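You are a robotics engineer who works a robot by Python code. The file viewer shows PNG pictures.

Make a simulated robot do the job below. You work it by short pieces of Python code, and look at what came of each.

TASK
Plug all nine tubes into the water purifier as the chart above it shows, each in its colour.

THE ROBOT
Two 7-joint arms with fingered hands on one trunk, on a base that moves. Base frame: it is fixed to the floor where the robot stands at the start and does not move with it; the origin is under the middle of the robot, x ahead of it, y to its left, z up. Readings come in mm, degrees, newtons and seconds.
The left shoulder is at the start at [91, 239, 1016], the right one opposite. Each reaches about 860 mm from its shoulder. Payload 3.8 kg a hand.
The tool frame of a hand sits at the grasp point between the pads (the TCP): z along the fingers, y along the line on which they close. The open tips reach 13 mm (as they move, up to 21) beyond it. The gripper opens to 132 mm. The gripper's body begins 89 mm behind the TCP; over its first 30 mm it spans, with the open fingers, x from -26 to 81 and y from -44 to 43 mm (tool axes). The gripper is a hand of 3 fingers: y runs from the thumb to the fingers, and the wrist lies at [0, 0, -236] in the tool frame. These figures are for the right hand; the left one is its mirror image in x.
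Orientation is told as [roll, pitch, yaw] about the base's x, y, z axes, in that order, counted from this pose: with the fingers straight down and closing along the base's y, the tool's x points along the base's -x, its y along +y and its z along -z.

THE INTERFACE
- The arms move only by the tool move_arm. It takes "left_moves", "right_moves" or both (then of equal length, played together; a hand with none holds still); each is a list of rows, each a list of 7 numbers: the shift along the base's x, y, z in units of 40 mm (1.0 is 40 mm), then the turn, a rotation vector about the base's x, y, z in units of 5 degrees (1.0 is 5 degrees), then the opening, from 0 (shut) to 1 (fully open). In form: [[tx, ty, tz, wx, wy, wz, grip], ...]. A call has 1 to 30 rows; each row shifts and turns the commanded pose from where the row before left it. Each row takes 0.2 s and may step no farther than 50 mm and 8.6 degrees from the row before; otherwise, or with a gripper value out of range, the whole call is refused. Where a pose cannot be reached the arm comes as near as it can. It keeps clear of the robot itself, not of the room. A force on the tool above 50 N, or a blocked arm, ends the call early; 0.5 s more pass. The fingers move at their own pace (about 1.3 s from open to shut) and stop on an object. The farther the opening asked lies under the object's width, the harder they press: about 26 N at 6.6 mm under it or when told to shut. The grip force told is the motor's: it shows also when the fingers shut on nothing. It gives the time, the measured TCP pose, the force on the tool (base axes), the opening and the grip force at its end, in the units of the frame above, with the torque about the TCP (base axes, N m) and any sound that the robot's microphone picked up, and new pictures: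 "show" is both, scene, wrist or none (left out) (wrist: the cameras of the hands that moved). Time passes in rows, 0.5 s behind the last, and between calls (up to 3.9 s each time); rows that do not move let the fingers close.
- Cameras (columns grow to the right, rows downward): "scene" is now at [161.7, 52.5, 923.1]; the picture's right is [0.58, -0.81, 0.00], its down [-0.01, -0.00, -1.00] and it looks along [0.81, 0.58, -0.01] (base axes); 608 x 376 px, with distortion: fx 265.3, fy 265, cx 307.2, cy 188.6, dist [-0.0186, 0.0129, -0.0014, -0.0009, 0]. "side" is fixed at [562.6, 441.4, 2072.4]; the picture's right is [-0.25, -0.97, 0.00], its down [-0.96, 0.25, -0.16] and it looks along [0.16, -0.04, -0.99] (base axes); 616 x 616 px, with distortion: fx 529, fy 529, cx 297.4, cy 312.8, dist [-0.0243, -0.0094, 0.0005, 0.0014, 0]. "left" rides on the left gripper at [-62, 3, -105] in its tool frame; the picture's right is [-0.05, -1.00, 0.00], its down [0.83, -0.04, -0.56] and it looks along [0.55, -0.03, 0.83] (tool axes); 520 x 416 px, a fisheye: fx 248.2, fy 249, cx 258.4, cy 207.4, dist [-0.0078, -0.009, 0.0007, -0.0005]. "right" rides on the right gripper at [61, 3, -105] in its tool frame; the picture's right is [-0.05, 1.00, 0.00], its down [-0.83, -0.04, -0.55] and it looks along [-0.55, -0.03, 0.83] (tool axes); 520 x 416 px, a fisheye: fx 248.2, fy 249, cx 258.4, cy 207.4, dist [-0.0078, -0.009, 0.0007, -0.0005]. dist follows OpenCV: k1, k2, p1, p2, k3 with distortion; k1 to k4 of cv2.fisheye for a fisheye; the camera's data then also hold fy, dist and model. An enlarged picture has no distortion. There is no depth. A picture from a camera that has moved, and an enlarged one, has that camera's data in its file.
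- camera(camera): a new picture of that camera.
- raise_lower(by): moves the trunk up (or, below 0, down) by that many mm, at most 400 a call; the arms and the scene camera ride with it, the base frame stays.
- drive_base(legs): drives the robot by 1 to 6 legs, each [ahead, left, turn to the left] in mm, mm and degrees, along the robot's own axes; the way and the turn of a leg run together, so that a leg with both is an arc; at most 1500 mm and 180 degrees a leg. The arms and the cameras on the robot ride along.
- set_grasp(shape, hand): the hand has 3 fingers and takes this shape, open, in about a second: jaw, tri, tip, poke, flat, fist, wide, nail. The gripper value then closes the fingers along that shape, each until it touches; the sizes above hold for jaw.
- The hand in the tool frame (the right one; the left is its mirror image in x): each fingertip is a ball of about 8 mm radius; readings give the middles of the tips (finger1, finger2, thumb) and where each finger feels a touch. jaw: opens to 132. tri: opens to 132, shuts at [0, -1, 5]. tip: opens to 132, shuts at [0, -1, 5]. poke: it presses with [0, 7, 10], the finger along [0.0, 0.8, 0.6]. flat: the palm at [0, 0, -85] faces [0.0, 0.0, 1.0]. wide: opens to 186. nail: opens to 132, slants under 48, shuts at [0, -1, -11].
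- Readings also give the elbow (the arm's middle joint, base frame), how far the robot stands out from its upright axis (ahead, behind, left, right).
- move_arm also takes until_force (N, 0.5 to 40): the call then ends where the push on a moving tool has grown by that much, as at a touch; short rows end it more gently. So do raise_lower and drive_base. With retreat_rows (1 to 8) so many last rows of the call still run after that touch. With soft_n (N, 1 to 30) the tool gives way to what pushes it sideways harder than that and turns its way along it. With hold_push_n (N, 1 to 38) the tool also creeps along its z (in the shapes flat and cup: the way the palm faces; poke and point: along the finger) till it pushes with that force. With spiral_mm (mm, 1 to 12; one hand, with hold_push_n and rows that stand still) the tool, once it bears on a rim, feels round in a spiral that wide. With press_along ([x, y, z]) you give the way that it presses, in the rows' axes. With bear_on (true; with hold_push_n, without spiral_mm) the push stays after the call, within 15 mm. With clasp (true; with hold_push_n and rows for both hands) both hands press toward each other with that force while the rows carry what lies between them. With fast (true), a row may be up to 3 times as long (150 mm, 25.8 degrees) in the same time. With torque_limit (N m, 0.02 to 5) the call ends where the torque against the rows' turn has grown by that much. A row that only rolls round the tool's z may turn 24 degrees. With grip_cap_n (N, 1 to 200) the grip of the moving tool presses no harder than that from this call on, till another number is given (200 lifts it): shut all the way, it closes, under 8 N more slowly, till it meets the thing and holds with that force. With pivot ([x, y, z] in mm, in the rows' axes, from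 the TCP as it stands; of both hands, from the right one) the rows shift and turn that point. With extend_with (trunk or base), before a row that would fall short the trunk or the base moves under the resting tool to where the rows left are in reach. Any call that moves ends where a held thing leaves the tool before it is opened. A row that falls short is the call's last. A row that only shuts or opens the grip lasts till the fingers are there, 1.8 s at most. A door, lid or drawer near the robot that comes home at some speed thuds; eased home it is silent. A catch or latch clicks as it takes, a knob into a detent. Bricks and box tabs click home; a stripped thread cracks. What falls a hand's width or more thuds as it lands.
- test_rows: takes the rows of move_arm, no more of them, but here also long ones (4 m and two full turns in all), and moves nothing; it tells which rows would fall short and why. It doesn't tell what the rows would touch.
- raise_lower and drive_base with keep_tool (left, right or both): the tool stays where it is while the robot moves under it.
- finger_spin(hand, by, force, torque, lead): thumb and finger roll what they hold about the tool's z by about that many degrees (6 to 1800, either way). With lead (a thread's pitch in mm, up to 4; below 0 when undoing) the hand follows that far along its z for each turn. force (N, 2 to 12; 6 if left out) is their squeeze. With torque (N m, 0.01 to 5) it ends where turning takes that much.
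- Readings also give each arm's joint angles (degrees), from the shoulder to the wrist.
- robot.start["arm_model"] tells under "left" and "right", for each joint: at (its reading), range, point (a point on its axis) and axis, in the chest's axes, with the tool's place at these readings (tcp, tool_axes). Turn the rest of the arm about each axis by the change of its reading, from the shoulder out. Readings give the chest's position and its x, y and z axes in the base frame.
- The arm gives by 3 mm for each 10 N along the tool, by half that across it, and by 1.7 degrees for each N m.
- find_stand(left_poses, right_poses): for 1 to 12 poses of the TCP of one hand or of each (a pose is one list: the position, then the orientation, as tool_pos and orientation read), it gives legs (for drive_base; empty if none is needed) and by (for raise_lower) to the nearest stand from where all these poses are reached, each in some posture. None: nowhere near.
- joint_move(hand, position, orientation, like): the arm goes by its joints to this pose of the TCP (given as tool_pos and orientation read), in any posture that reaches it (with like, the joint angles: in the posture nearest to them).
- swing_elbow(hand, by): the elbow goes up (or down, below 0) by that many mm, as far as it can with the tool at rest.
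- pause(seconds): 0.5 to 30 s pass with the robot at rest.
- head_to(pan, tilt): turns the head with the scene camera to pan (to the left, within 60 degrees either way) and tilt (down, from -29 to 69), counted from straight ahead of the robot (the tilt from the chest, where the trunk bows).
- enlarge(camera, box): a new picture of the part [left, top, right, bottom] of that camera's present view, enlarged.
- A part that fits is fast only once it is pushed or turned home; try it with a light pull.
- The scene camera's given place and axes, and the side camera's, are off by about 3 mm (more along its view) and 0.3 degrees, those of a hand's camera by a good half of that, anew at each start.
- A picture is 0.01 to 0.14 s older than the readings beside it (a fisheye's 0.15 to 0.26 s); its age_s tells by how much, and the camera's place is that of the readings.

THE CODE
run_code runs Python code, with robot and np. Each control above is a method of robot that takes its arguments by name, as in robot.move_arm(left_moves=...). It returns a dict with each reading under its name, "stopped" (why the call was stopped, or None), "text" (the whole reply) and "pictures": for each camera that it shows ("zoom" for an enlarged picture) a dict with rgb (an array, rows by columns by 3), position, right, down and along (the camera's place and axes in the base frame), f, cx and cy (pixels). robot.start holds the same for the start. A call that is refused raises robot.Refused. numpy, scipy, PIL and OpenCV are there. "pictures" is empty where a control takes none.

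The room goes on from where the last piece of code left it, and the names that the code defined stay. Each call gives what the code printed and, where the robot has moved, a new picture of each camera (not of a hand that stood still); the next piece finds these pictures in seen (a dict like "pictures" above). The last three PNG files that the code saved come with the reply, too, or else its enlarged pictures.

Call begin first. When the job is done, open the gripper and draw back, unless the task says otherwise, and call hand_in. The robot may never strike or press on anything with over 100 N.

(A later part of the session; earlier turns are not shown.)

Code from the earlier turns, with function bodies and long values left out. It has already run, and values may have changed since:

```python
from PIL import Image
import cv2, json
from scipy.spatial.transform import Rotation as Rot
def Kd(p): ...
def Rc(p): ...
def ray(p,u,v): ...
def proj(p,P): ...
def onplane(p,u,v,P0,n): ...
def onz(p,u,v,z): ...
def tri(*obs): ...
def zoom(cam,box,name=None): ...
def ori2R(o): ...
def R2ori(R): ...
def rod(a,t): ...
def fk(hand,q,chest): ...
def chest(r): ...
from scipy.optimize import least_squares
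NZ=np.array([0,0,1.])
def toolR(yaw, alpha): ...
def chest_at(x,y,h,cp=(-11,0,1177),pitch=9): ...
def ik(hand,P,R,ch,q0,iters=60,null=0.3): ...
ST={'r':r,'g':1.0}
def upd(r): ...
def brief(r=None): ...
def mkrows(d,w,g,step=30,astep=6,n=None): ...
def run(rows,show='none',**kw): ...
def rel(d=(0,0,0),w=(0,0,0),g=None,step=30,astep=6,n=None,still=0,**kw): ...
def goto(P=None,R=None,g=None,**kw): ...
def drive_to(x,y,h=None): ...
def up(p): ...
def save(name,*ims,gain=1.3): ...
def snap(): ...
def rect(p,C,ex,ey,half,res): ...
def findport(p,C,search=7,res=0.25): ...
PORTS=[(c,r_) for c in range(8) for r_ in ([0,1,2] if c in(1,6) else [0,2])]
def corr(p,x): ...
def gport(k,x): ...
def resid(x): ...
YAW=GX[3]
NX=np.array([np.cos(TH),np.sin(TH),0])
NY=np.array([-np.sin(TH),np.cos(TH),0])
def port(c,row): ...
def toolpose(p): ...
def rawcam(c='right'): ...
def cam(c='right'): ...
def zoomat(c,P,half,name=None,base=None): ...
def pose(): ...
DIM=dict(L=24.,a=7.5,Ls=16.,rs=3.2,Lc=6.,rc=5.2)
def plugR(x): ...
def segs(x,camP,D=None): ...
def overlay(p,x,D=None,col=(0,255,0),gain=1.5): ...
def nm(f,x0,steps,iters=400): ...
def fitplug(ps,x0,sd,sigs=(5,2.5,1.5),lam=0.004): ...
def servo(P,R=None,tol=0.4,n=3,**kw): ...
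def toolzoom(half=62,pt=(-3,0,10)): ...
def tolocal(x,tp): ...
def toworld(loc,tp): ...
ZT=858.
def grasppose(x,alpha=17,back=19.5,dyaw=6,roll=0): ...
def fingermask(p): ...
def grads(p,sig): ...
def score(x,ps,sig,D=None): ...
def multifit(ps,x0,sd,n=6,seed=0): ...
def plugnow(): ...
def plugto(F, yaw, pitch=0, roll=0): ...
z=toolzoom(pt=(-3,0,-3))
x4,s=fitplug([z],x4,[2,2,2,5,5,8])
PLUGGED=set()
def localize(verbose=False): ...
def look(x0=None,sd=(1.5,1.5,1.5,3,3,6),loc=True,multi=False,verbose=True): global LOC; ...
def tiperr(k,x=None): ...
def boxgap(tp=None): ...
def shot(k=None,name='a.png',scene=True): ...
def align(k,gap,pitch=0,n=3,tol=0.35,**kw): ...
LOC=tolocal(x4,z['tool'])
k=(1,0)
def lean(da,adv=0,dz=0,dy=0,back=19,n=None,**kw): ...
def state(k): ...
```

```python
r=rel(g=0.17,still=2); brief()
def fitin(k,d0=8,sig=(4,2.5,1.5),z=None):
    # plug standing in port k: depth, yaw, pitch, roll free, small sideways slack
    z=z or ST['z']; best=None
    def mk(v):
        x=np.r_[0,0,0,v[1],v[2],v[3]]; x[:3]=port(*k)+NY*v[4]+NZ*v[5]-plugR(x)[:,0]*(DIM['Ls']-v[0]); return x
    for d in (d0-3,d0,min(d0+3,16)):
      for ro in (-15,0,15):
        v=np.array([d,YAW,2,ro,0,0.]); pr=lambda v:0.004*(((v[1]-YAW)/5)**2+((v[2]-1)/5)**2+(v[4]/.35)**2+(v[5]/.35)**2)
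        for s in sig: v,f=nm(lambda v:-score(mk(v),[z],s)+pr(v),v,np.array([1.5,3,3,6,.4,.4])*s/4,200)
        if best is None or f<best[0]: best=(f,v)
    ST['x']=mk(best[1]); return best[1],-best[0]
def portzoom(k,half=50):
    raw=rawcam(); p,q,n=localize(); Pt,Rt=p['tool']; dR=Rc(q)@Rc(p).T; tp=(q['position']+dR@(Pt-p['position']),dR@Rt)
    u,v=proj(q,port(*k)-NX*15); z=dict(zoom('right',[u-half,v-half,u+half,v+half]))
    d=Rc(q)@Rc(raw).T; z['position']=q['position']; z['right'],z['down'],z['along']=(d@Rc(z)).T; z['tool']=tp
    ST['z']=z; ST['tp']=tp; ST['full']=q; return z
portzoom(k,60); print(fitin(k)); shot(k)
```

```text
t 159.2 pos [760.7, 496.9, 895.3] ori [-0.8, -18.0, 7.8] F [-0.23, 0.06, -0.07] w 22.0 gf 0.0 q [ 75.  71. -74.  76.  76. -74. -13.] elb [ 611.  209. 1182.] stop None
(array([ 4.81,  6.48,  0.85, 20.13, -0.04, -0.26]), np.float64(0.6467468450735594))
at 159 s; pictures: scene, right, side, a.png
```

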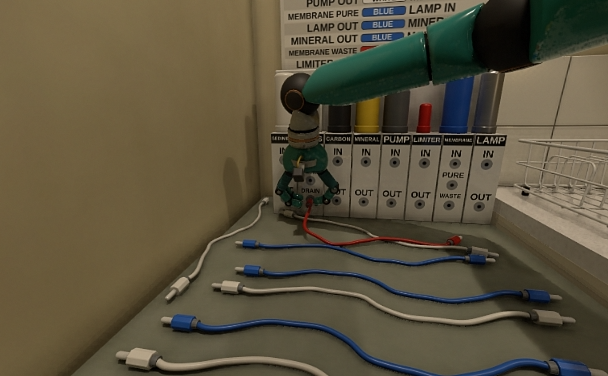

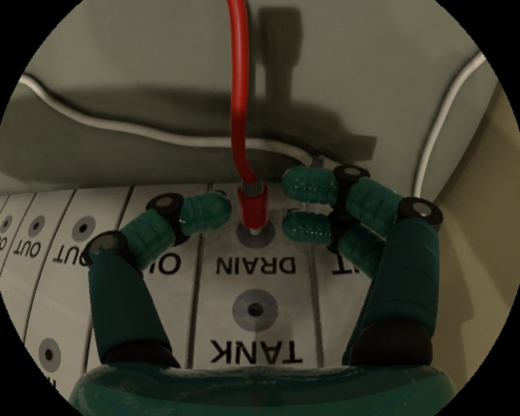

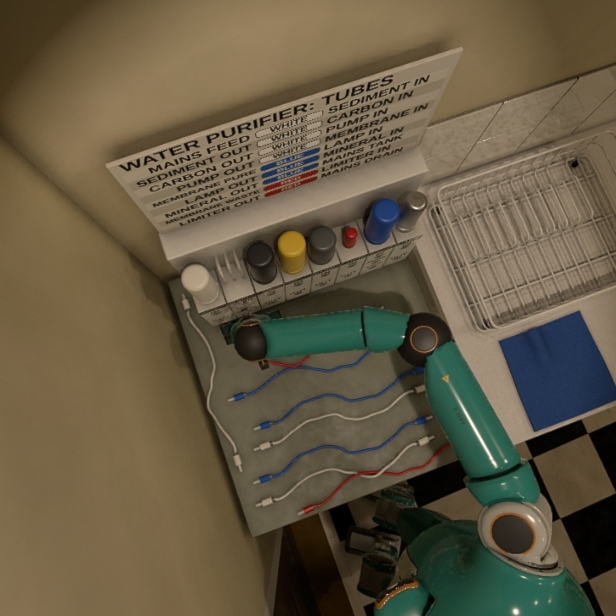

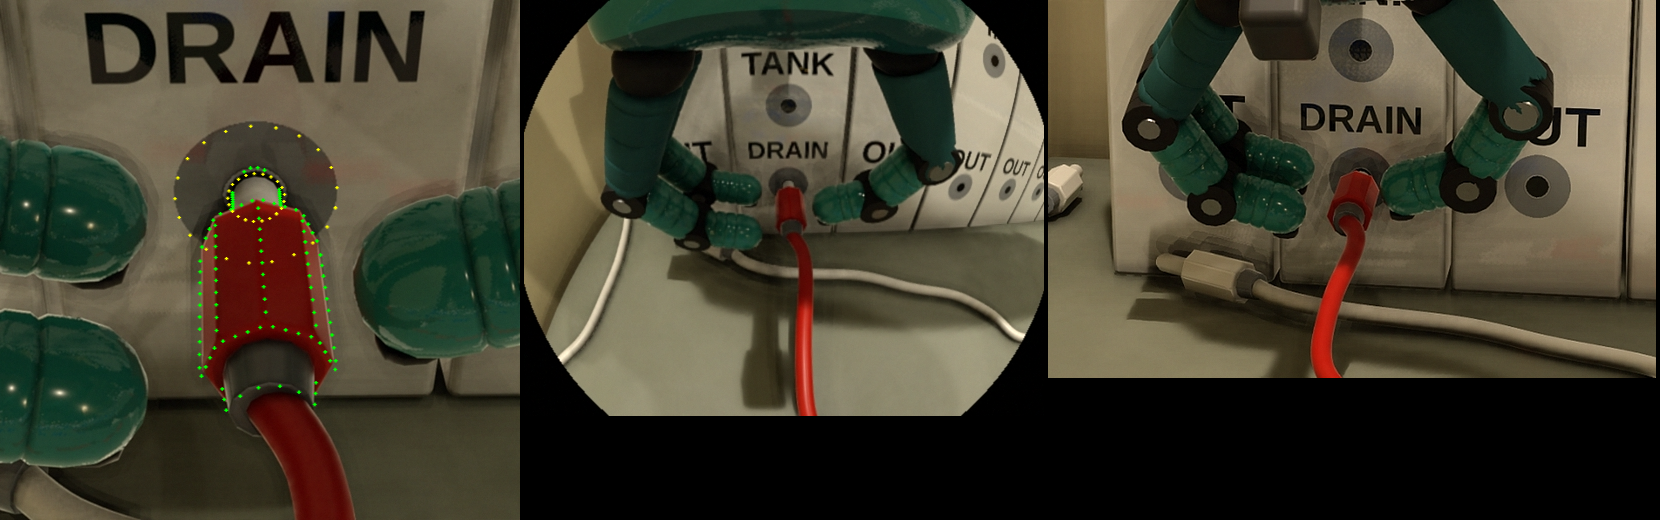

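```python
def regrip_pose(k,depth,alpha=22,back=20.5,dyaw=4,dz=0.0,dy=0.):
    R=toolR(YAW+dyaw,alpha); C=port(*k)-NX*(DIM['Ls']-depth+back)+NZ*dz+NY*dy
    return C+R[:,2]*11.5,R
def vgoto(P,R,n=2,**kw):
    for i in range(n):
        p,Rr=ST['tp']; r=rel(P-p,np.degrees(Rot.from_matrix(R@Rr.T).as_rotvec()),step=8,astep=3,**kw)
        p0,q,_=localize(); Pt,Rt=p0['tool']; dR=Rc(q)@Rc(p0).T; ST['tp']=(q['position']+dR@(Pt-p0['position']),dR@Rt)
        e=P-ST['tp'][0]
        if r['stopped'] or np.linalg.norm(e)<0.8: break
    return e
P,R=regrip_pose(k,5); print(vgoto(P,R,until_force=4))
r=rel(g=0,grip_cap_n=16,still=2); brief()
portzoom(k,60); print(fitin(k,5)); LOC=tolocal(ST['x'],ST['tp']); state(k); shot(k,'a.png')
for i in range(3):
    r=rel(NX*3,n=4,still=2,until_force=15); state(k)
    if r['stopped']: break
brief(); shot(k,'b.png')
```

```text
[-0.18 -0.08  0.36]
t 162.1 pos [756.8, 495.1, 887.2] ori [-0.1, -21.8, 9.5] F [-0.26, 0.2, 0.12] w 7.2 gf 11.3 q [ 74.  73. -75.  81.  70. -71.  -9.] elb [ 613.  197. 1181.] stop None
   > right_touch: [[7.2, 2.4, -11.4], [-10.8, 6.0, -8.7], [0.5, -9.4, -10.9]]
(array([ 5.54,  8.07,  3.91, 20.3 ,  0.1 , -0.2 ]), np.float64(0.5595445055321341))
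tip [ 6.58  0.38 -0.78] yaw,pitch [8.12 2.84] box 20.4 rel a 19.1 loc [-20.57  -2.12  -1.97] F [-0.24  0.22  0.12] w 7.2 gf 11.3 []
tip [7.6  0.82 0.03] yaw,pitch [7.17 4.74] box 19.5 rel a 17.1 loc [-20.79  -2.02  -1.85] F [-3.71  0.73  0.18] w 5.5 gf 16.2 []
tip [10.99  0.67  0.06] yaw,pitch [7.01 4.52] box 16.4 rel a 17.3 loc [-21.04  -2.1   -1.43] F [-3.6   0.68 -0.12] w 5.3 gf 16.1 []
tip [12.75  0.3  -1.2 ] yaw,pitch [6.72 2.37] box 14.5 rel a 19.4 loc [-20.69  -2.33  -0.64] F [-7.99  0.53  0.33] w 5.7 gf 16.2 []
t 166.3 pos [762.3, 495.9, 888.2] ori [-0.1, -21.7, 9.9] F [-8.0, -0.25, 0.33] w 5.7 gf 16.2 q [ 74.  72. -74.  80.  71. -70. -10.] elb [ 613.  198. 1180.] stop None
   > right_touch: [[6.6, 3.9, -10.7], [-11.2, 4.5, -7.5], [-0.2, -8.6, -11.2]]
at 166 s; pictures: scene, right, side, a.png, b.png
```

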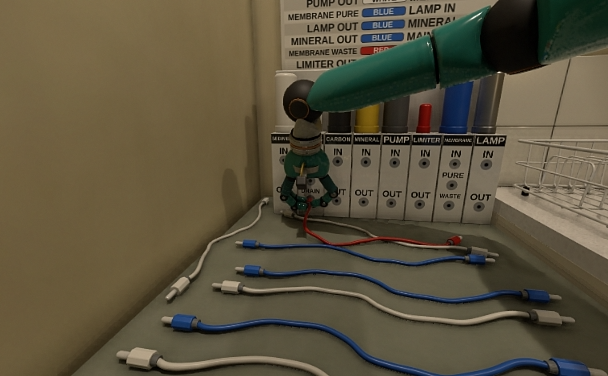

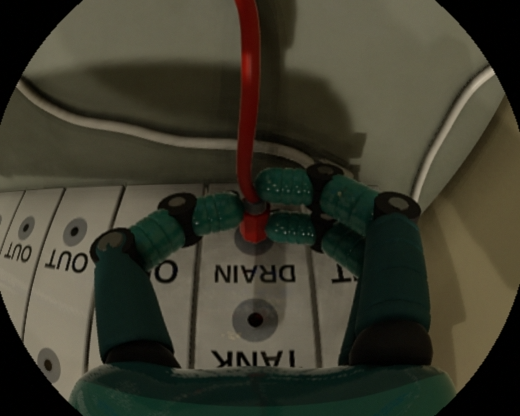

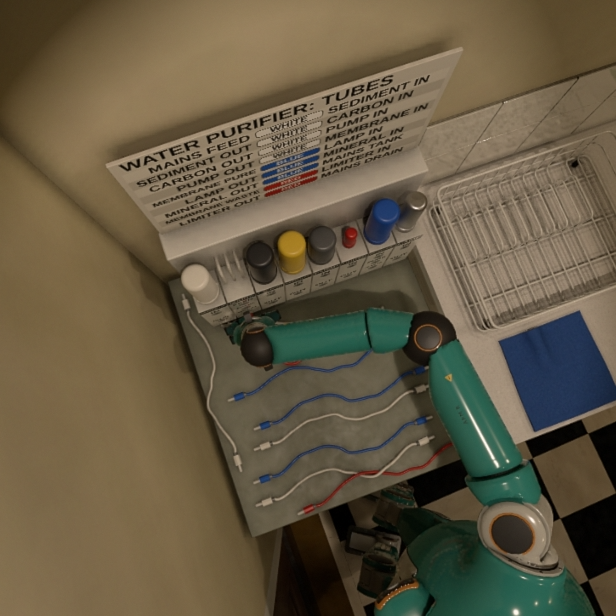

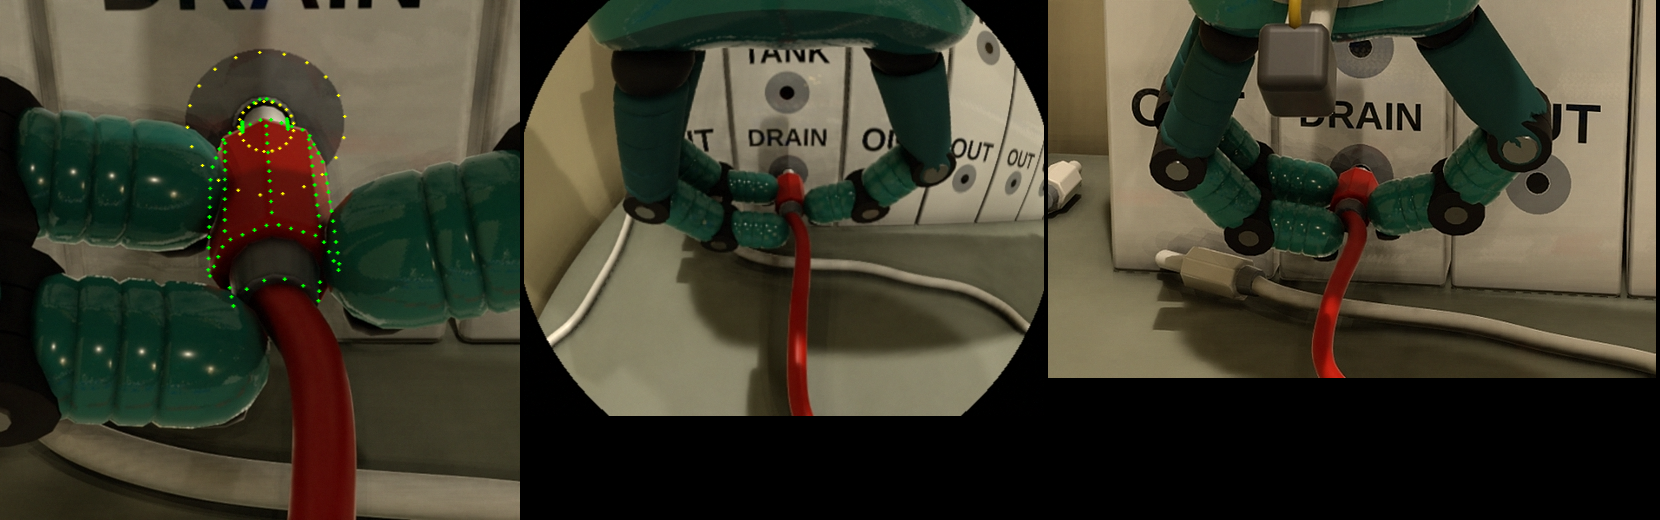

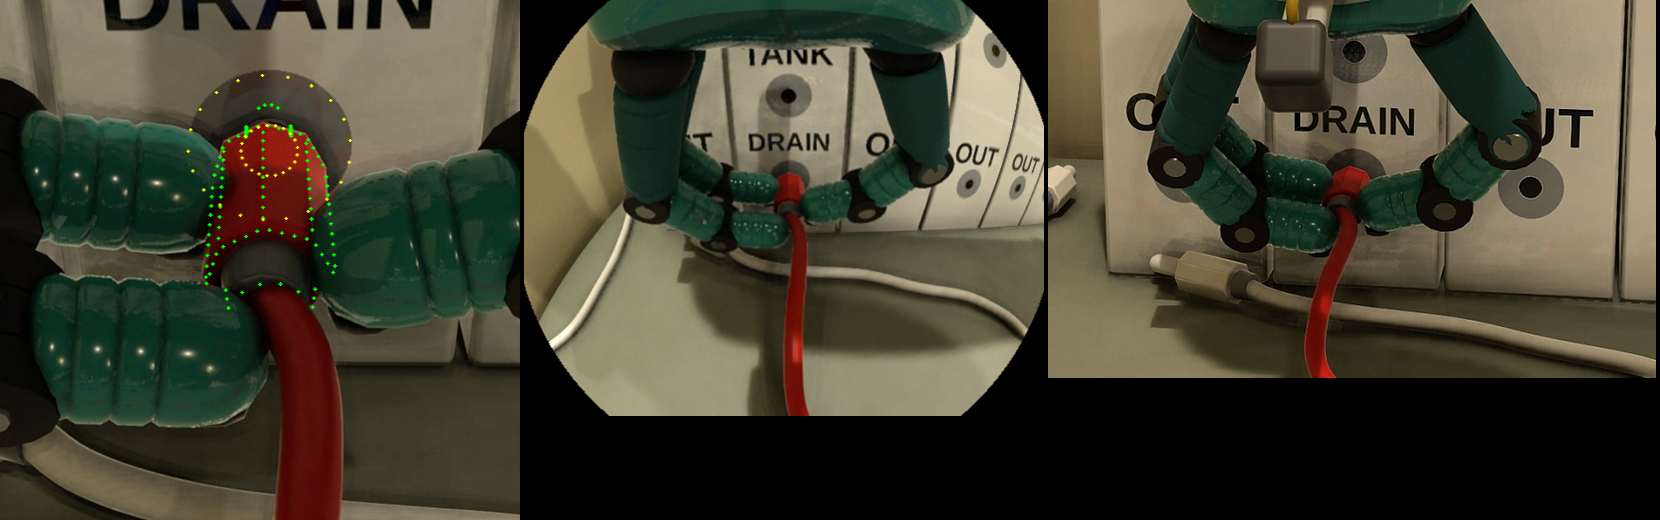

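```python
for i in range(5):
    r=rel(NX*2,n=3,still=2,until_force=15); state(k); brief()
    F=np.array(r.get('right_mean force',r['right_force']))@NX
    if r['stopped'] or F<-20: break
shot(k,'b.png')
```

```text
tip [13.24 -0.11 -1.58] yaw,pitch [5.17 1.02] box 13.7 rel a 20.6 loc [-20.48  -2.65  -0.49] F [-9.21 -0.16  0.41] w 5.8 gf 15.9 []
t 167.6 pos [763.4, 497.1, 888.4] ori [-0.1, -21.7, 9.9] F [-9.15, -1.05, 0.41] w 5.8 gf 15.9 q [ 74.  72. -74.  79.  71. -70. -11.] elb [ 611.  201. 1183.] stop None
   > right_touch: [[6.4, 3.3, -10.1], [-11.5, 5.1, -8.5], [-0.4, -9.4, -11.9]]
tip [14.64  0.11 -1.61] yaw,pitch [5.19 0.94] box 12.6 rel a 20.7 loc [-20.56  -2.69  -0.32] F [-11.3    0.49   0.51] w 5.9 gf 15.9 []
t 168.8 pos [764.4, 497.3, 888.8] ori [-0.2, -21.7, 10.0] F [-11.29, -0.61, 0.51] w 5.9 gf 15.9 q [ 74.  72. -74.  79.  71. -70. -11.] elb [ 611.  201. 1183.] stop None
   > right_touch: [[7.4, 4.1, -12.0], [-11.1, 4.9, -8.4], [0.0, -8.8, -12.3]]
tip [18.35 -0.34 -1.53] yaw,pitch [4.93 0.88] box 9.3 rel a 20.8 loc [-20.93  -2.75  -0.18] F [-9.2  -0.28  0.31] w 6.0 gf 16.2 ['heard: snap']
t 169.9 pos [767.4, 496.6, 889.9] ori [-0.2, -21.9, 10.0] F [-9.13, -1.17, 0.31] w 6.0 gf 16.2 q [ 74.  72. -74.  78.  71. -70. -12.] elb [ 610.  200. 1180.] stop None
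   > right_touch: [[6.9, 3.9, -11.1], [-11.9, 5.3, -8.4], [0.2, -9.1, -12.1]]
   > heard: snap
tip [19.37 -0.06 -1.41] yaw,pitch [4.72 1.2 ] box 8.5 rel a 20.5 loc [-21.13  -2.85  -0.12] F [-11.26  -0.58   1.5 ] w 6.1 gf 16.1 []
t 171.3 pos [768.9, 499.0, 888.2] ori [-0.1, -21.9, 10.0] F [-11.15, -1.67, 1.5] w 6.1 gf 16.1 q [ 74.  72. -74.  78.  71. -70. -12.] elb [ 613.  202. 1177.] stop None
   > right_touch: [[7.7, 4.1, -11.2], [-10.9, 5.7, -8.3], [-0.2, -9.2, -12.2]]
tip [19.81 -0.13 -1.08] yaw,pitch [4.44 2.1 ] box 8.0 rel a 19.5 loc [-21.25  -2.93  -0.37] F [-15.11  -1.78   1.41] w 6.4 gf 15.3 []
t 172.6 pos [769.2, 499.2, 888.0] ori [-0.1, -21.9, 10.0] F [-14.87, -3.23, 1.41] w 6.4 gf 15.3 q [ 74.  72. -74.  77.  71. -70. -12.] elb [ 609.  205. 1177.] stop None
   > right_touch: [[7.2, 3.4, -11.9], [-10.6, 5.0, -9.2], [0.2, -8.7, -12.2]]
at 173 s; pictures: scene, right, side, b.png
```

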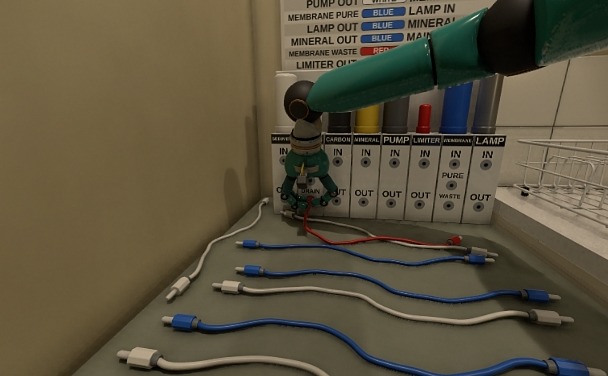

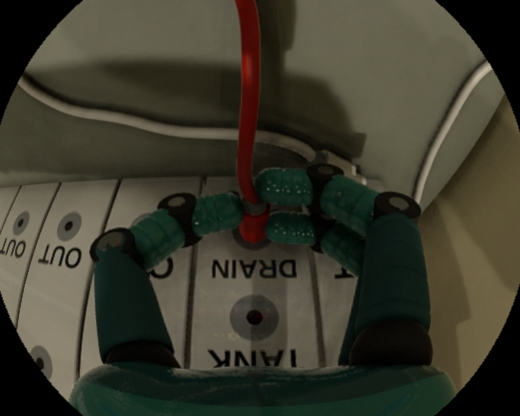

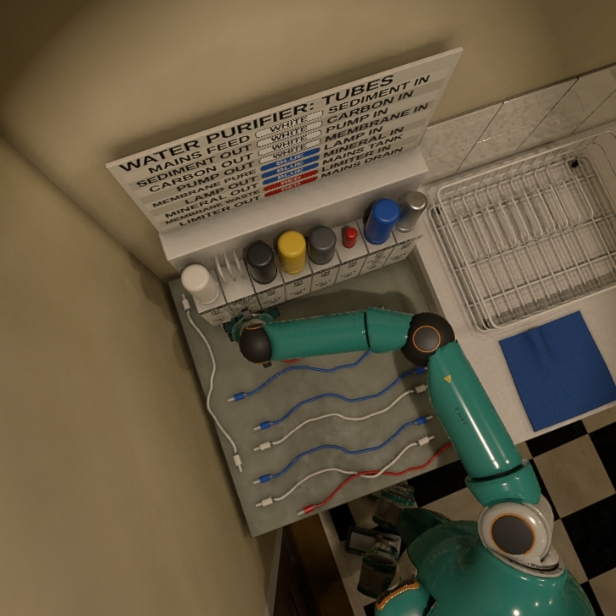

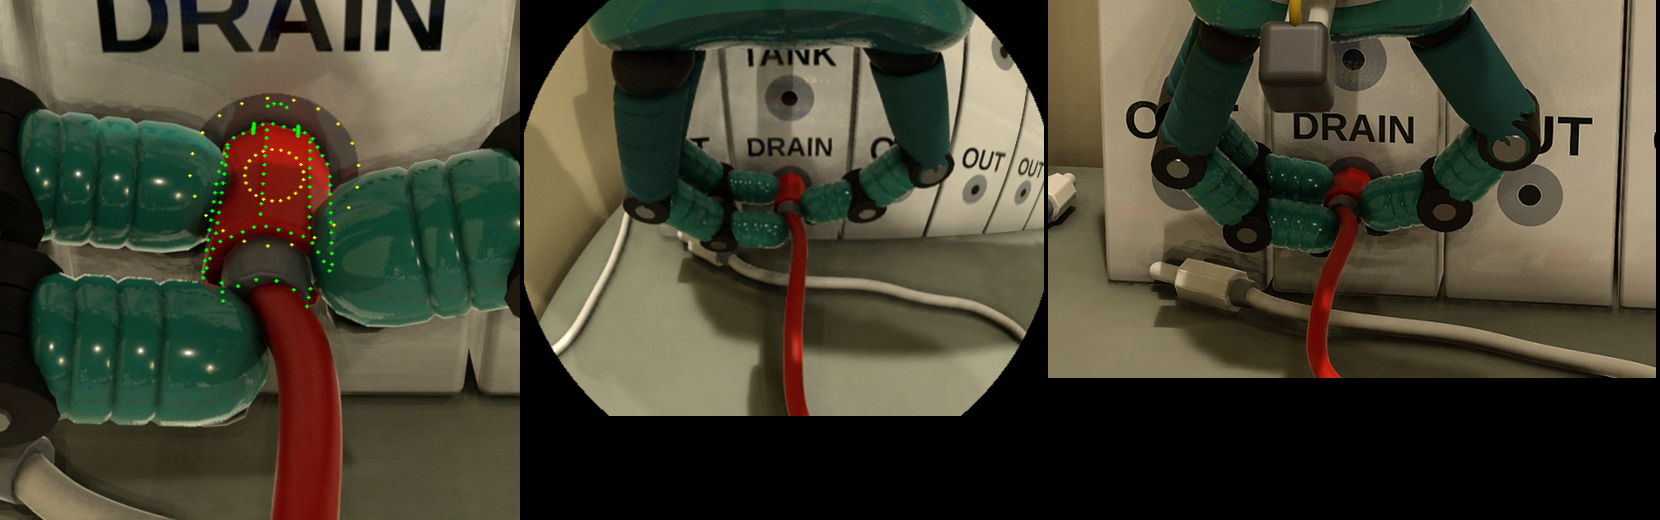

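```python
def Fax():
    r=ST['r']; F=np.array(r.get('right_mean force',r['right_force'])); return np.array([F@NX,F@NY,F[2]])
for i in range(6):
    r=rel(-NX*1.5,n=2,still=2); print(Fax(),pose()[0]@NX,[l for l in r['text'].split('\n') if 'heard' in l])
    if Fax()[0]>2.5: break
r=rel(g=0.17,still=2); za=portzoom(k,55); print(fitin(k,14)); shot(k,'a.png')
rel(-NX*12+NZ*30,step=10); PLUGGED.add(k)
goto(port(*k)-NX*75-NY*20+NZ*35,toolR(YAW+50,10),g=0.5); zb=portzoom(k,45); brief()
goto(port(*k)-NX*55+NZ*60,toolR(YAW,5)); zc2=portzoom(k,45)
save('b.png',overlay(zb,ST['x']),overlay(zc2,ST['x']),gain=1)
```

```text
[-11.67  -1.34   1.87] 813.3022831372587 []
[-9.55 -0.89  1.56] 813.2275754738528 []
[-7.61 -0.02  1.72] 813.0448076382453 []
[-5.34 -0.07  2.56] 812.9141621477402 []
[-1.98  1.43  2.28] 812.3678453643787 []
[1.89 2.49 1.83] 812.0786953372516 []
(array([16.59,  5.27, -1.86, 15.3 ,  0.53, -0.15]), np.float64(0.5140719579915832))
t 183.4 pos [710.4, 471.0, 934.7] ori [0.3, -9.9, 55.7] F [0.7, 0.1, -0.3] w 65.9 gf 0.0 q [ 72.  82. -68.  87.  91. -72. -63.] elb [ 616.  150. 1208.] stop None
at 186 s; pictures: scene, right, side, a.png, b.png
```

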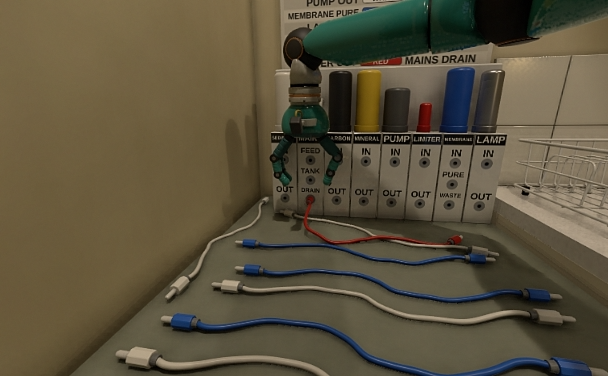

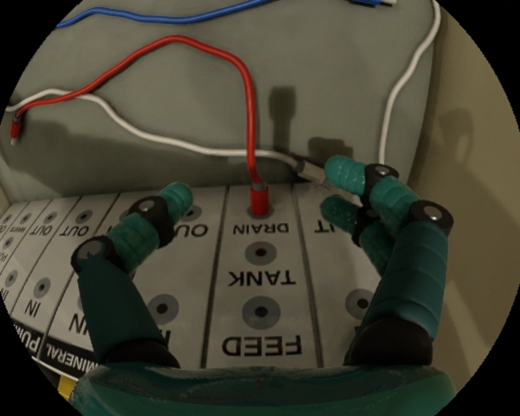

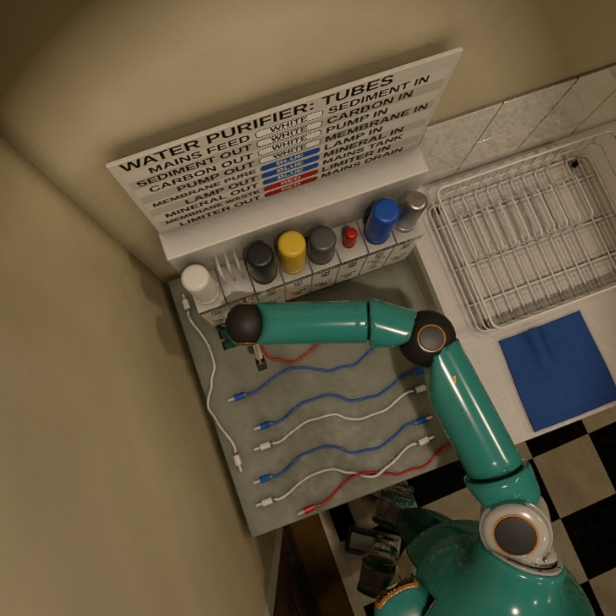

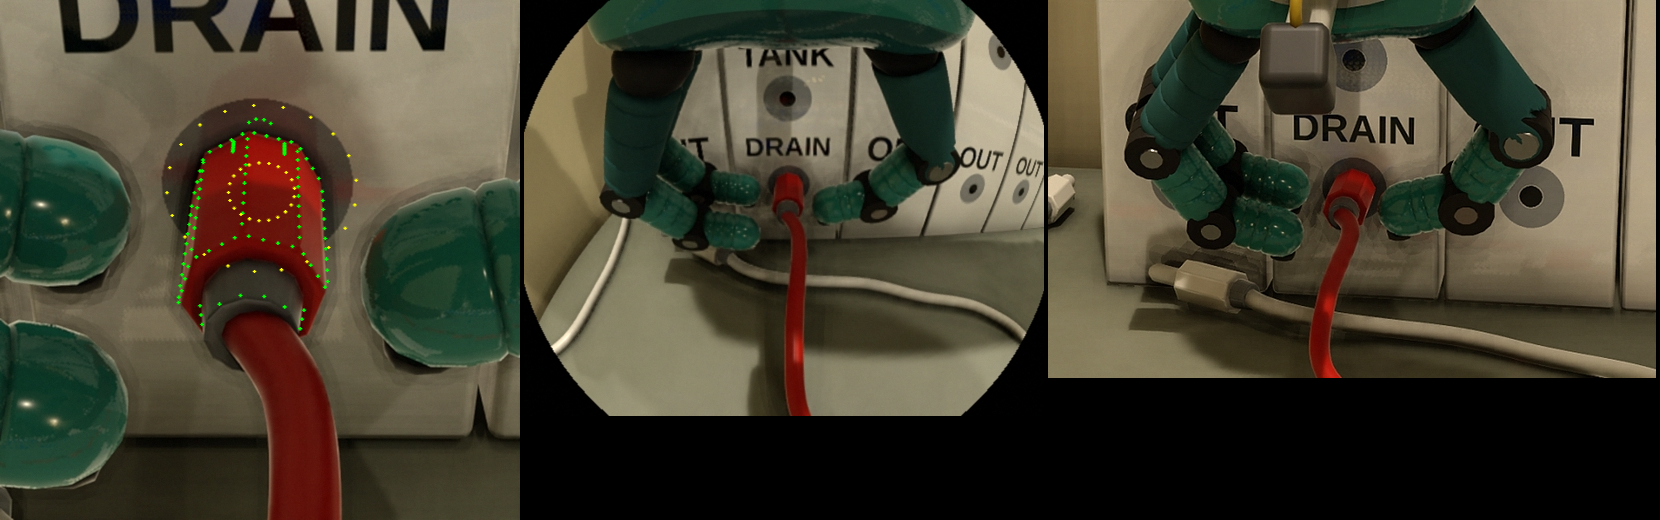

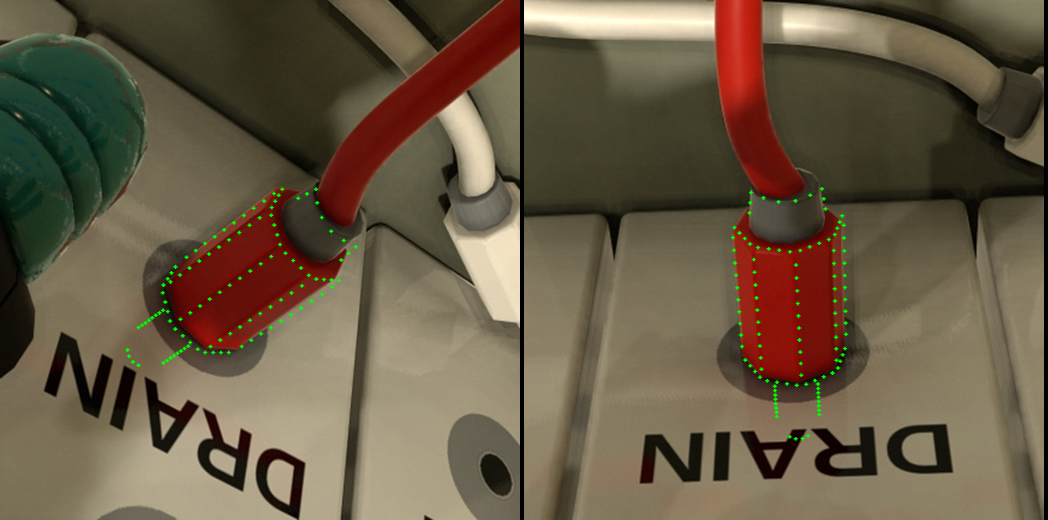

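```python
def mkx(k,v):
    x=np.r_[0,0,0,v[1],v[2],v[3]]; x[:3]=port(*k)+NY*v[4]+NZ*v[5]-plugR(x)[:,0]*(15.9-v[0]); return x
v=np.array([15.5,YAW,0,18,0,0,24,7,6,5.2])
for sig in (3,2,1.5,1.5):
    v,f=nm(lambda v:-score(mkx(k,v),[za,zb,zc2],sig,dict(DIM,L=v[6],a=v[7],Lc=v[8],rc=v[9])),v,np.array([1,2,2,4,.4,.4,1,.3,.5,.3])*sig/4,700); print(v,f)
D=dict(DIM,L=v[6],a=v[7],Lc=v[8],rc=v[9]); save('b.png',*[overlay(p,mkx(k,v),D) for p in (za,zb,zc2)],gain=1)
def topmap(name='a.png',p=None,z=865,x0=290,x1=900,y0=40,y1=680,res=0.6):
    p=p or zoom('side',[160,250,490,550])
    xs=np.arange(x1,x0,-res); ys=np.arange(y1,y0,-res)
    Xg=np.stack(np.broadcast_arrays(xs[:,None],ys[None,:],z+0.),-1)
    uv=proj(p,Xg.reshape(-1,3)).reshape(len(xs),len(ys),2).astype(np.float32)
    im=np.clip(cv2.remap(p['rgb'],uv[...,0],uv[...,1],cv2.INTER_CUBIC)*1.4,0,255).astype(np.uint8); ov=im.copy()
    for xx in range(int(np.ceil(x0/50))*50,x1,50):
        cv2.line(ov,(0,int((x1-xx)/res)),(len(ys),int((x1-xx)/res)),(255,255,0),1); cv2.putText(im,str(xx),(2,int((x1-xx)/res)-2),0,.45,(255,255,0),1); cv2.putText(ov,str(xx),(2,int((x1-xx)/res)-2),0,.45,(255,255,0),1)
    for yy in range(int(np.ceil(y0/50))*50,y1,50):
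        cv2.line(ov,(int((y1-yy)/res),0),(int((y1-yy)/res),len(xs)),(255,255,0),1); cv2.putText(im,str(yy),(int((y1-yy)/res)+2,len(xs)-4),0,.45,(255,255,0),1); cv2.putText(ov,str(yy),(int((y1-yy)/res)+2,len(xs)-4),0,.45,(255,255,0),1)
    Image.fromarray(cv2.addWeighted(im,.7,ov,.3,0)).save(name)
def park():
    p,R=pose()
    if p[2]<1000: goto([min(p[0],690),p[1],1020])
    goto([640,130,1060],toolR(-10,0))
park(); brief(); topmap()
```

```text
[16.55  5.5   0.51 17.52  0.47 -0.1  22.87  6.87  6.45  4.91] -0.5255906828478834
[16.53  5.38  0.66 17.28  0.44  0.11 22.29  6.89  6.63  4.99] -0.5046252355268518
[16.57  5.28  1.15 17.04  0.46  0.04 21.61  6.91  7.07  5.18] -0.4911136319779981
[16.57  5.32  1.1  17.05  0.47  0.04 21.62  6.91  7.08  5.17] -0.4912194578026976
t 189.6 pos [641.6, 128.9, 1061.9] ori [-0.3, -0.5, -10.1] F [-0.1, -0.1, 0.4] w 65.9 gf 0.2 q [ 79. 142. -78. 119. 114. -82. -25.] elb [ 448.  -96. 1329.] stop None
at 190 s; pictures: scene, right, side, b.png, a.png
```

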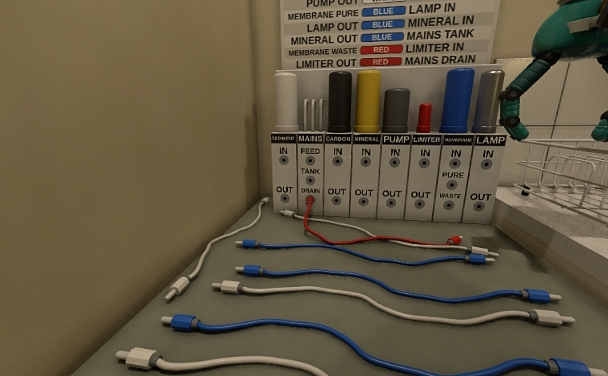

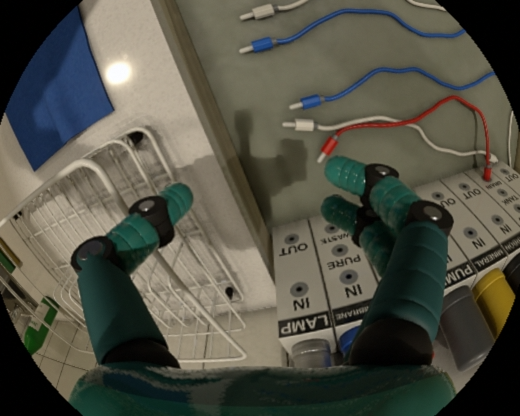

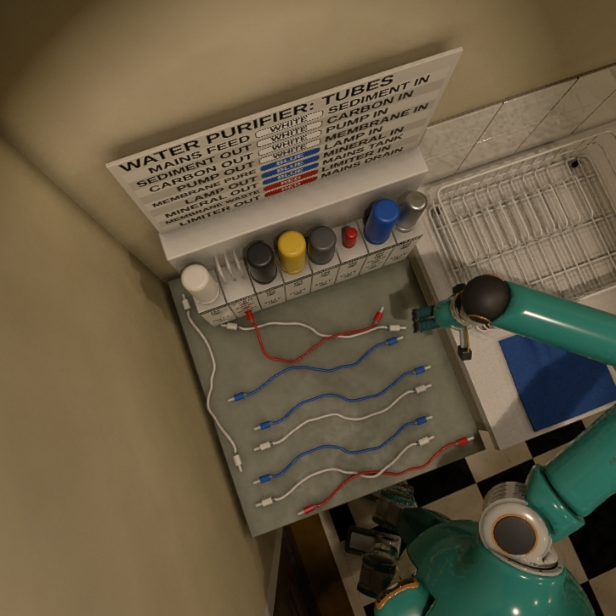

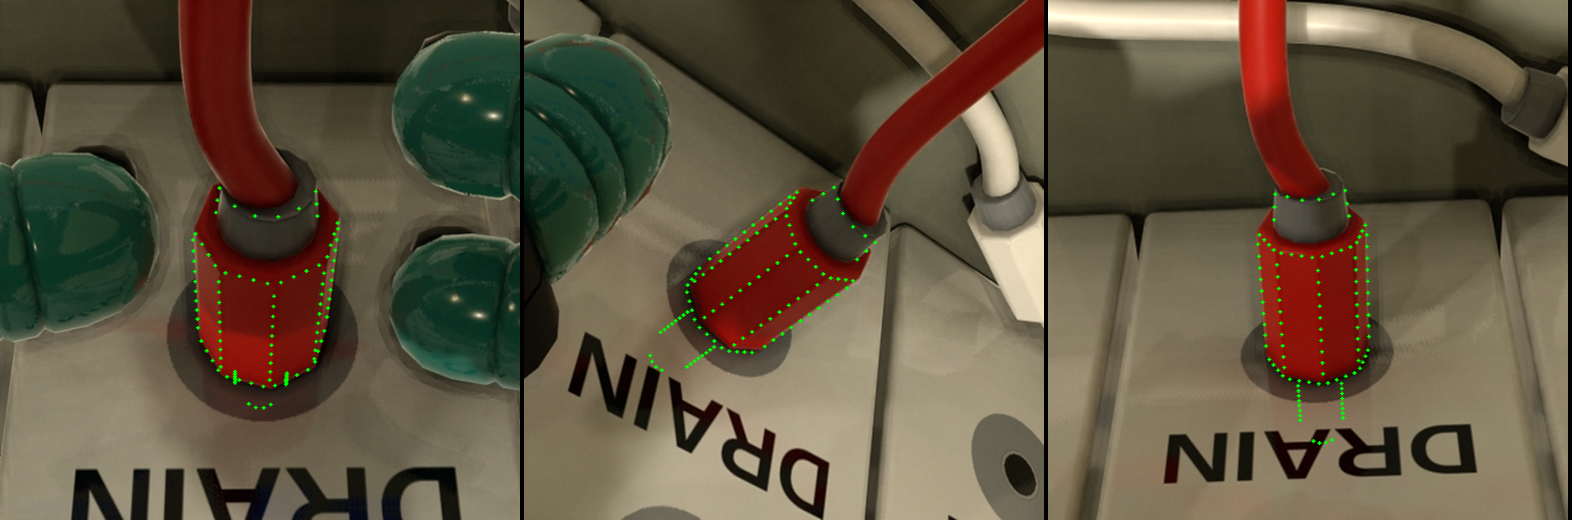

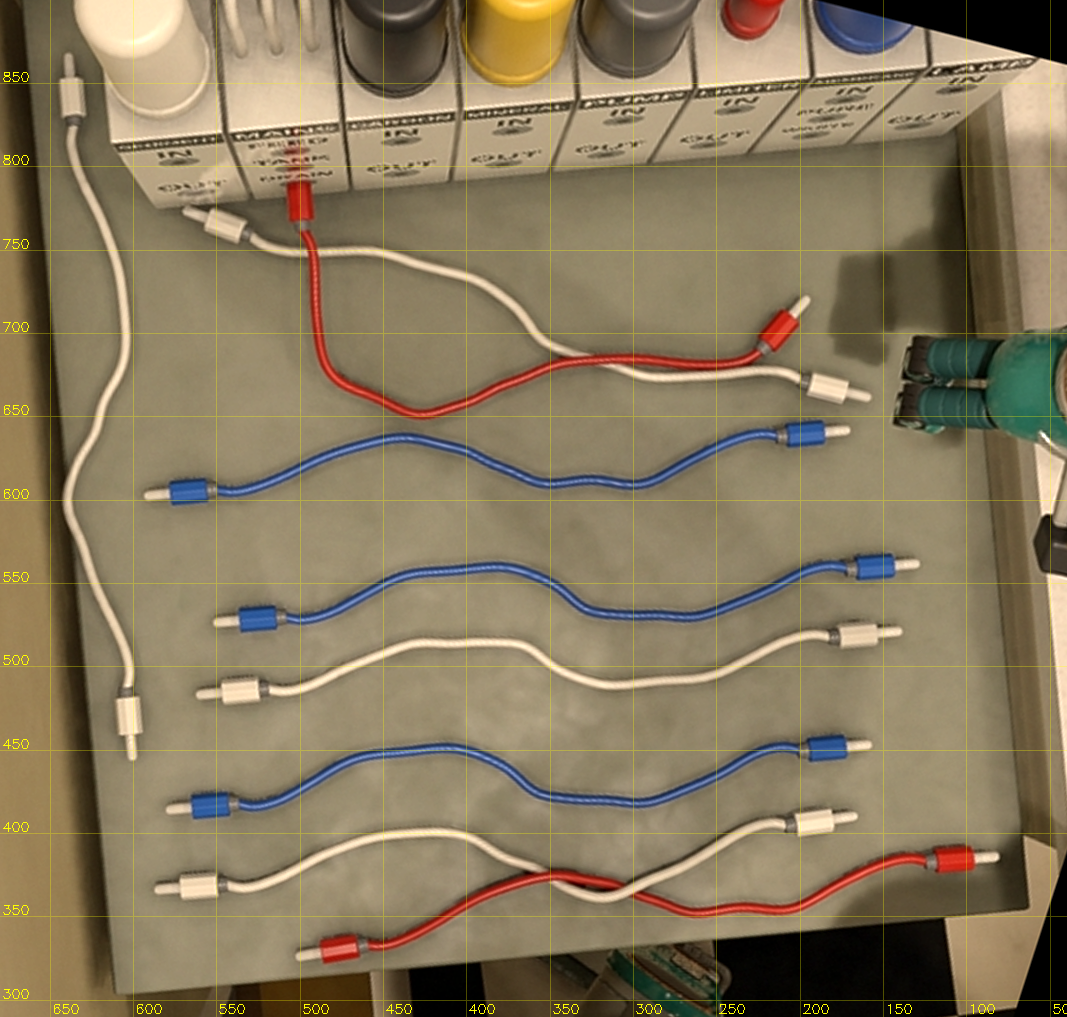

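```python
DIM.update(L=22.0,a=6.95,Ls=16.3,rs=3.22,Lc=7.0,rc=5.2)
_segs0=segs
def segs(x,camP,D=None):
    D=D or DIM; A,T,W,o=_segs0(x,camP,D); R=plugR(x); c=R.T@(camP-x[:3]); phi=np.arctan2(c[2],c[1])
    if c[0]<-D['L']:
        t=phi+np.linspace(-1.1,1.1,6); a=np.c_[np.full(6,-D['L']-0.4),5.4*np.cos(t),5.4*np.sin(t)]; tt=np.c_[np.zeros(6),-np.sin(t),np.cos(t)]
        A=np.vstack([A,a@R.T+x[:3]]);T=np.vstack([T,tt@R.T]);W=np.r_[W,[1.]*6]
    return A,T,W,o
ST['shape']='nail'
def shape(s,g=0.2):
    if ST['shape']!=s: upd(robot.set_grasp(shape=s,hand='right')); ST['shape']=s; ST['g']=1.0
    if ST['g']!=g: rel(g=g)
def ballz(): return 4.6 if ST['shape']=='tip' else -11.5
def grasppose(x,alpha=8,back=17.5,dyaw=3,roll=4,side=0):
    R=toolR(x[3]+dyaw,alpha); ax=plugR(x)[:,0]; ax[2]=0; ax/=np.linalg.norm(ax)
    R=Rot.from_rotvec(ax*np.radians(roll)).as_matrix()@R
    C=x[:3]-ax*back+np.cross(NZ,ax)*side; a=np.radians(alpha)
    C[2]=ZT+(11 if ST['shape']=='tip' else 9.8)*np.cos(a)+17*np.sin(a)-1
    return C-R[:,2]*ballz(),R
def seeplug(x0,sd=(4,4,1,10,3,15),half=55,n=5,name='a.png'):
    x0=np.array(x0,float); z=zoomat('right',x0[:3]-plugR(x0)[:,0]*8,half); x,res=multifit([z],x0,sd,n=n)
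    print('seen',x,[round(-f,2) for f,_ in res]); ST['z']=z; ST['x']=x; ST['tp']=z['tool']; ST['full']=ST['cam']
    if name: save(name,overlay(z,x,gain=1.5)[::-1,::-1],np.clip(ST['cam']['rgb'][::-1,::-1]*1.5,0,255),gain=1)
    return x
def hover(x0,h=38,high=None,**kw):
    x0=np.array(x0,float); P,R=grasppose(x0,**kw)
    if high is not None: goto([P[0],P[1],high],R)
    goto(P+NZ*h,R,step=20); goto(P+NZ*h,R,still=1)
    return seeplug(x0)
def descend(x,**kw):
    P,R=grasppose(x,**kw); servo(P+NZ*16,R,n=2,tol=0.8)
    x=seeplug(x,(1.5,1.5,.7,4,2,8),n=2,name=None); P,R=grasppose(x,**kw); p,Rr=ST['tp']
    rel(P+NZ*5-p,np.degrees(Rot.from_matrix(R@Rr.T).as_rotvec()),step=4,until_force=3)
    r=ST['r']
    if not r['stopped']: r=rel([0,0,-10],n=8,until_force=2.5)
    print('down: off',pose()[0]-P,r.get('right_touch')); return x
def grab(x,cap=12,lift=25,name='b.png'):
    global LOC
    r=rel(g=0.0,grip_cap_n=cap,still=2,hold_push_n=3,press_along=[0,0,-1]); print('w',r['right_gripper_width'],'gf',r['right_gripper_force'],r['right_fingertips'],r.get('right_touch'))
    LOC=tolocal(x,pose()); look(loc=False,multi=True,sd=(2,2,1,6,3,12)); a=overlay(ST['z'],ST['x'],gain=1.6)[::-1,::-1]
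    r=rel([0,0,lift],step=8,still=1); print('w',r['right_gripper_width'],r.get('right_touch'),r['stopped']); look(loc=False)
    save(name,a,overlay(ST['z'],ST['x'],gain=1.6)[::-1,::-1],np.clip(zoomat('scene',ST['x'][:3],45)['rgb']*1.5,0,255),gain=1)
goto([660,240,1020],toolR(-30,5)); shape('tip',0.19)
xp=hover([709,206,865,-41,0,0],alpha=6); brief()
```

```text
seen [712.4  207.47 864.82 -41.43   0.1   19.1 ] [np.float64(0.68), np.float64(0.67), np.float64(0.67), np.float64(0.67), np.float64(0.67)]
t 196.4 pos [695.2, 219.5, 912.3] ori [4.2, -6.1, -38.5] F [0.6, 0.2, 1.5] w 23.6 gf 0.0 q [ 62. 118. -81. 115.  94. -56.  23.] elb [ 548.   -8. 1297.] stop None
at 196 s; pictures: scene, right, side, a.png
```

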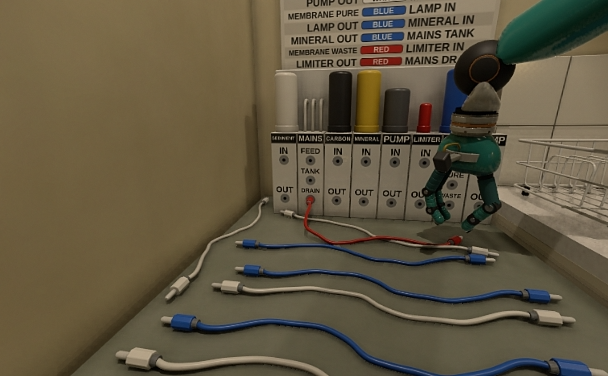

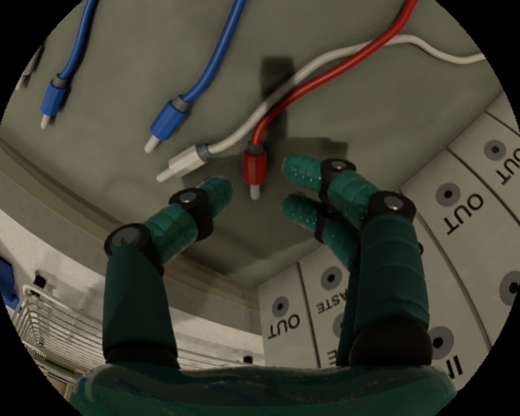

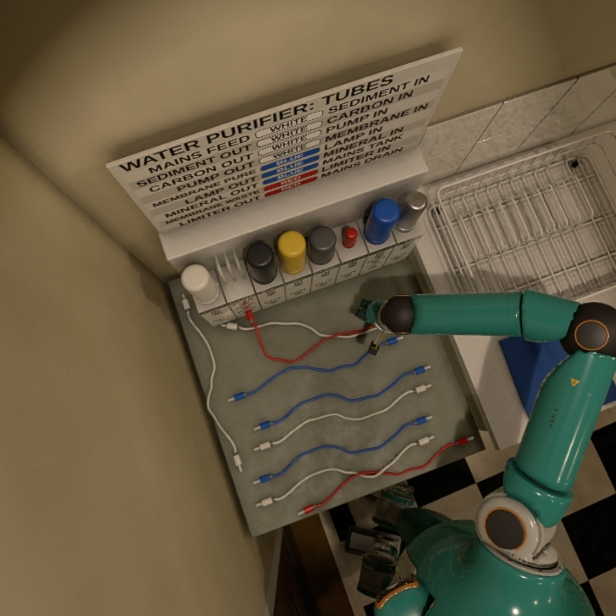

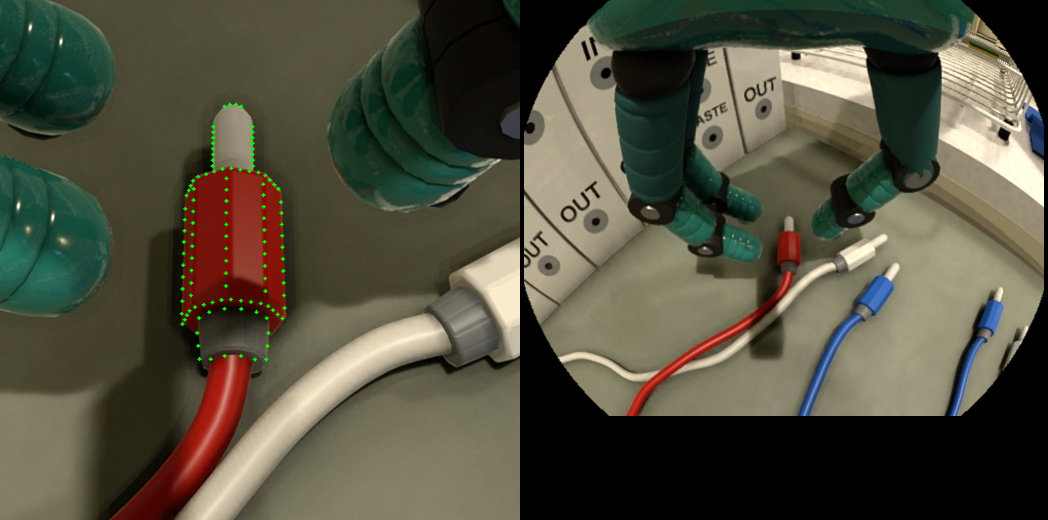

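```python
xp=descend(xp,alpha=6,back=15.5,side=2.5); grab(xp); brief()
```

```text
seen [712.91 203.48 865.28 -41.27   0.87  24.66] [np.float64(0.64), np.float64(0.64)]
STOPPED stopped in row 3 (right hand): the force on the tool changed by as much as was asked; the commanded pose now lies on the row's line, as far along as the tool got
down: off [ 0.6  -0.27  2.59] None
w 9.7 gf 12.1 [[11.9, 13.2, 5.0], [-11.9, 11.8, 5.8], [-0.7, -13.1, 4.3]] [[7.9, 7.4, 5.2], [-11.4, 6.8, 7.4], [0.3, -6.6, 5.9]]
plug [715.78 207.8  864.98 -39.87  -0.4   18.79] score 0.62 loc [-12.94   0.34  11.98] rel alpha 6.3 rel yaw -1.5
STOPPED stopped in row 4 (right hand): the held thing left the tool; the commanded pose is now the measured one
w 0.1 None stopped in row 4 (right hand): the held thing left the tool; the commanded pose is now the measured one
plug [714.49 207.87 879.12 -37.43  -1.16  17.21] score 0.34 loc [-12.46   0.18  12.09] rel alpha 7.3 rel yaw 1.0
t 203.1 pos [702.4, 215.3, 889.6] ori [4.2, -6.0, -38.9] F [0.1, 0.0, 0.3] w 0.1 gf 7.7 q [ 59. 116. -82. 113.  93. -53.  23.] elb [ 558.   -4. 1290.] stop stopped in row 4 (right hand): the held thing left the tool; the commanded pose is now the measured one
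   > stopped in row 4 (right hand): the held thing left the tool; the commanded pose is now the measured one
at 204 s; pictures: scene, right, side, b.png
```

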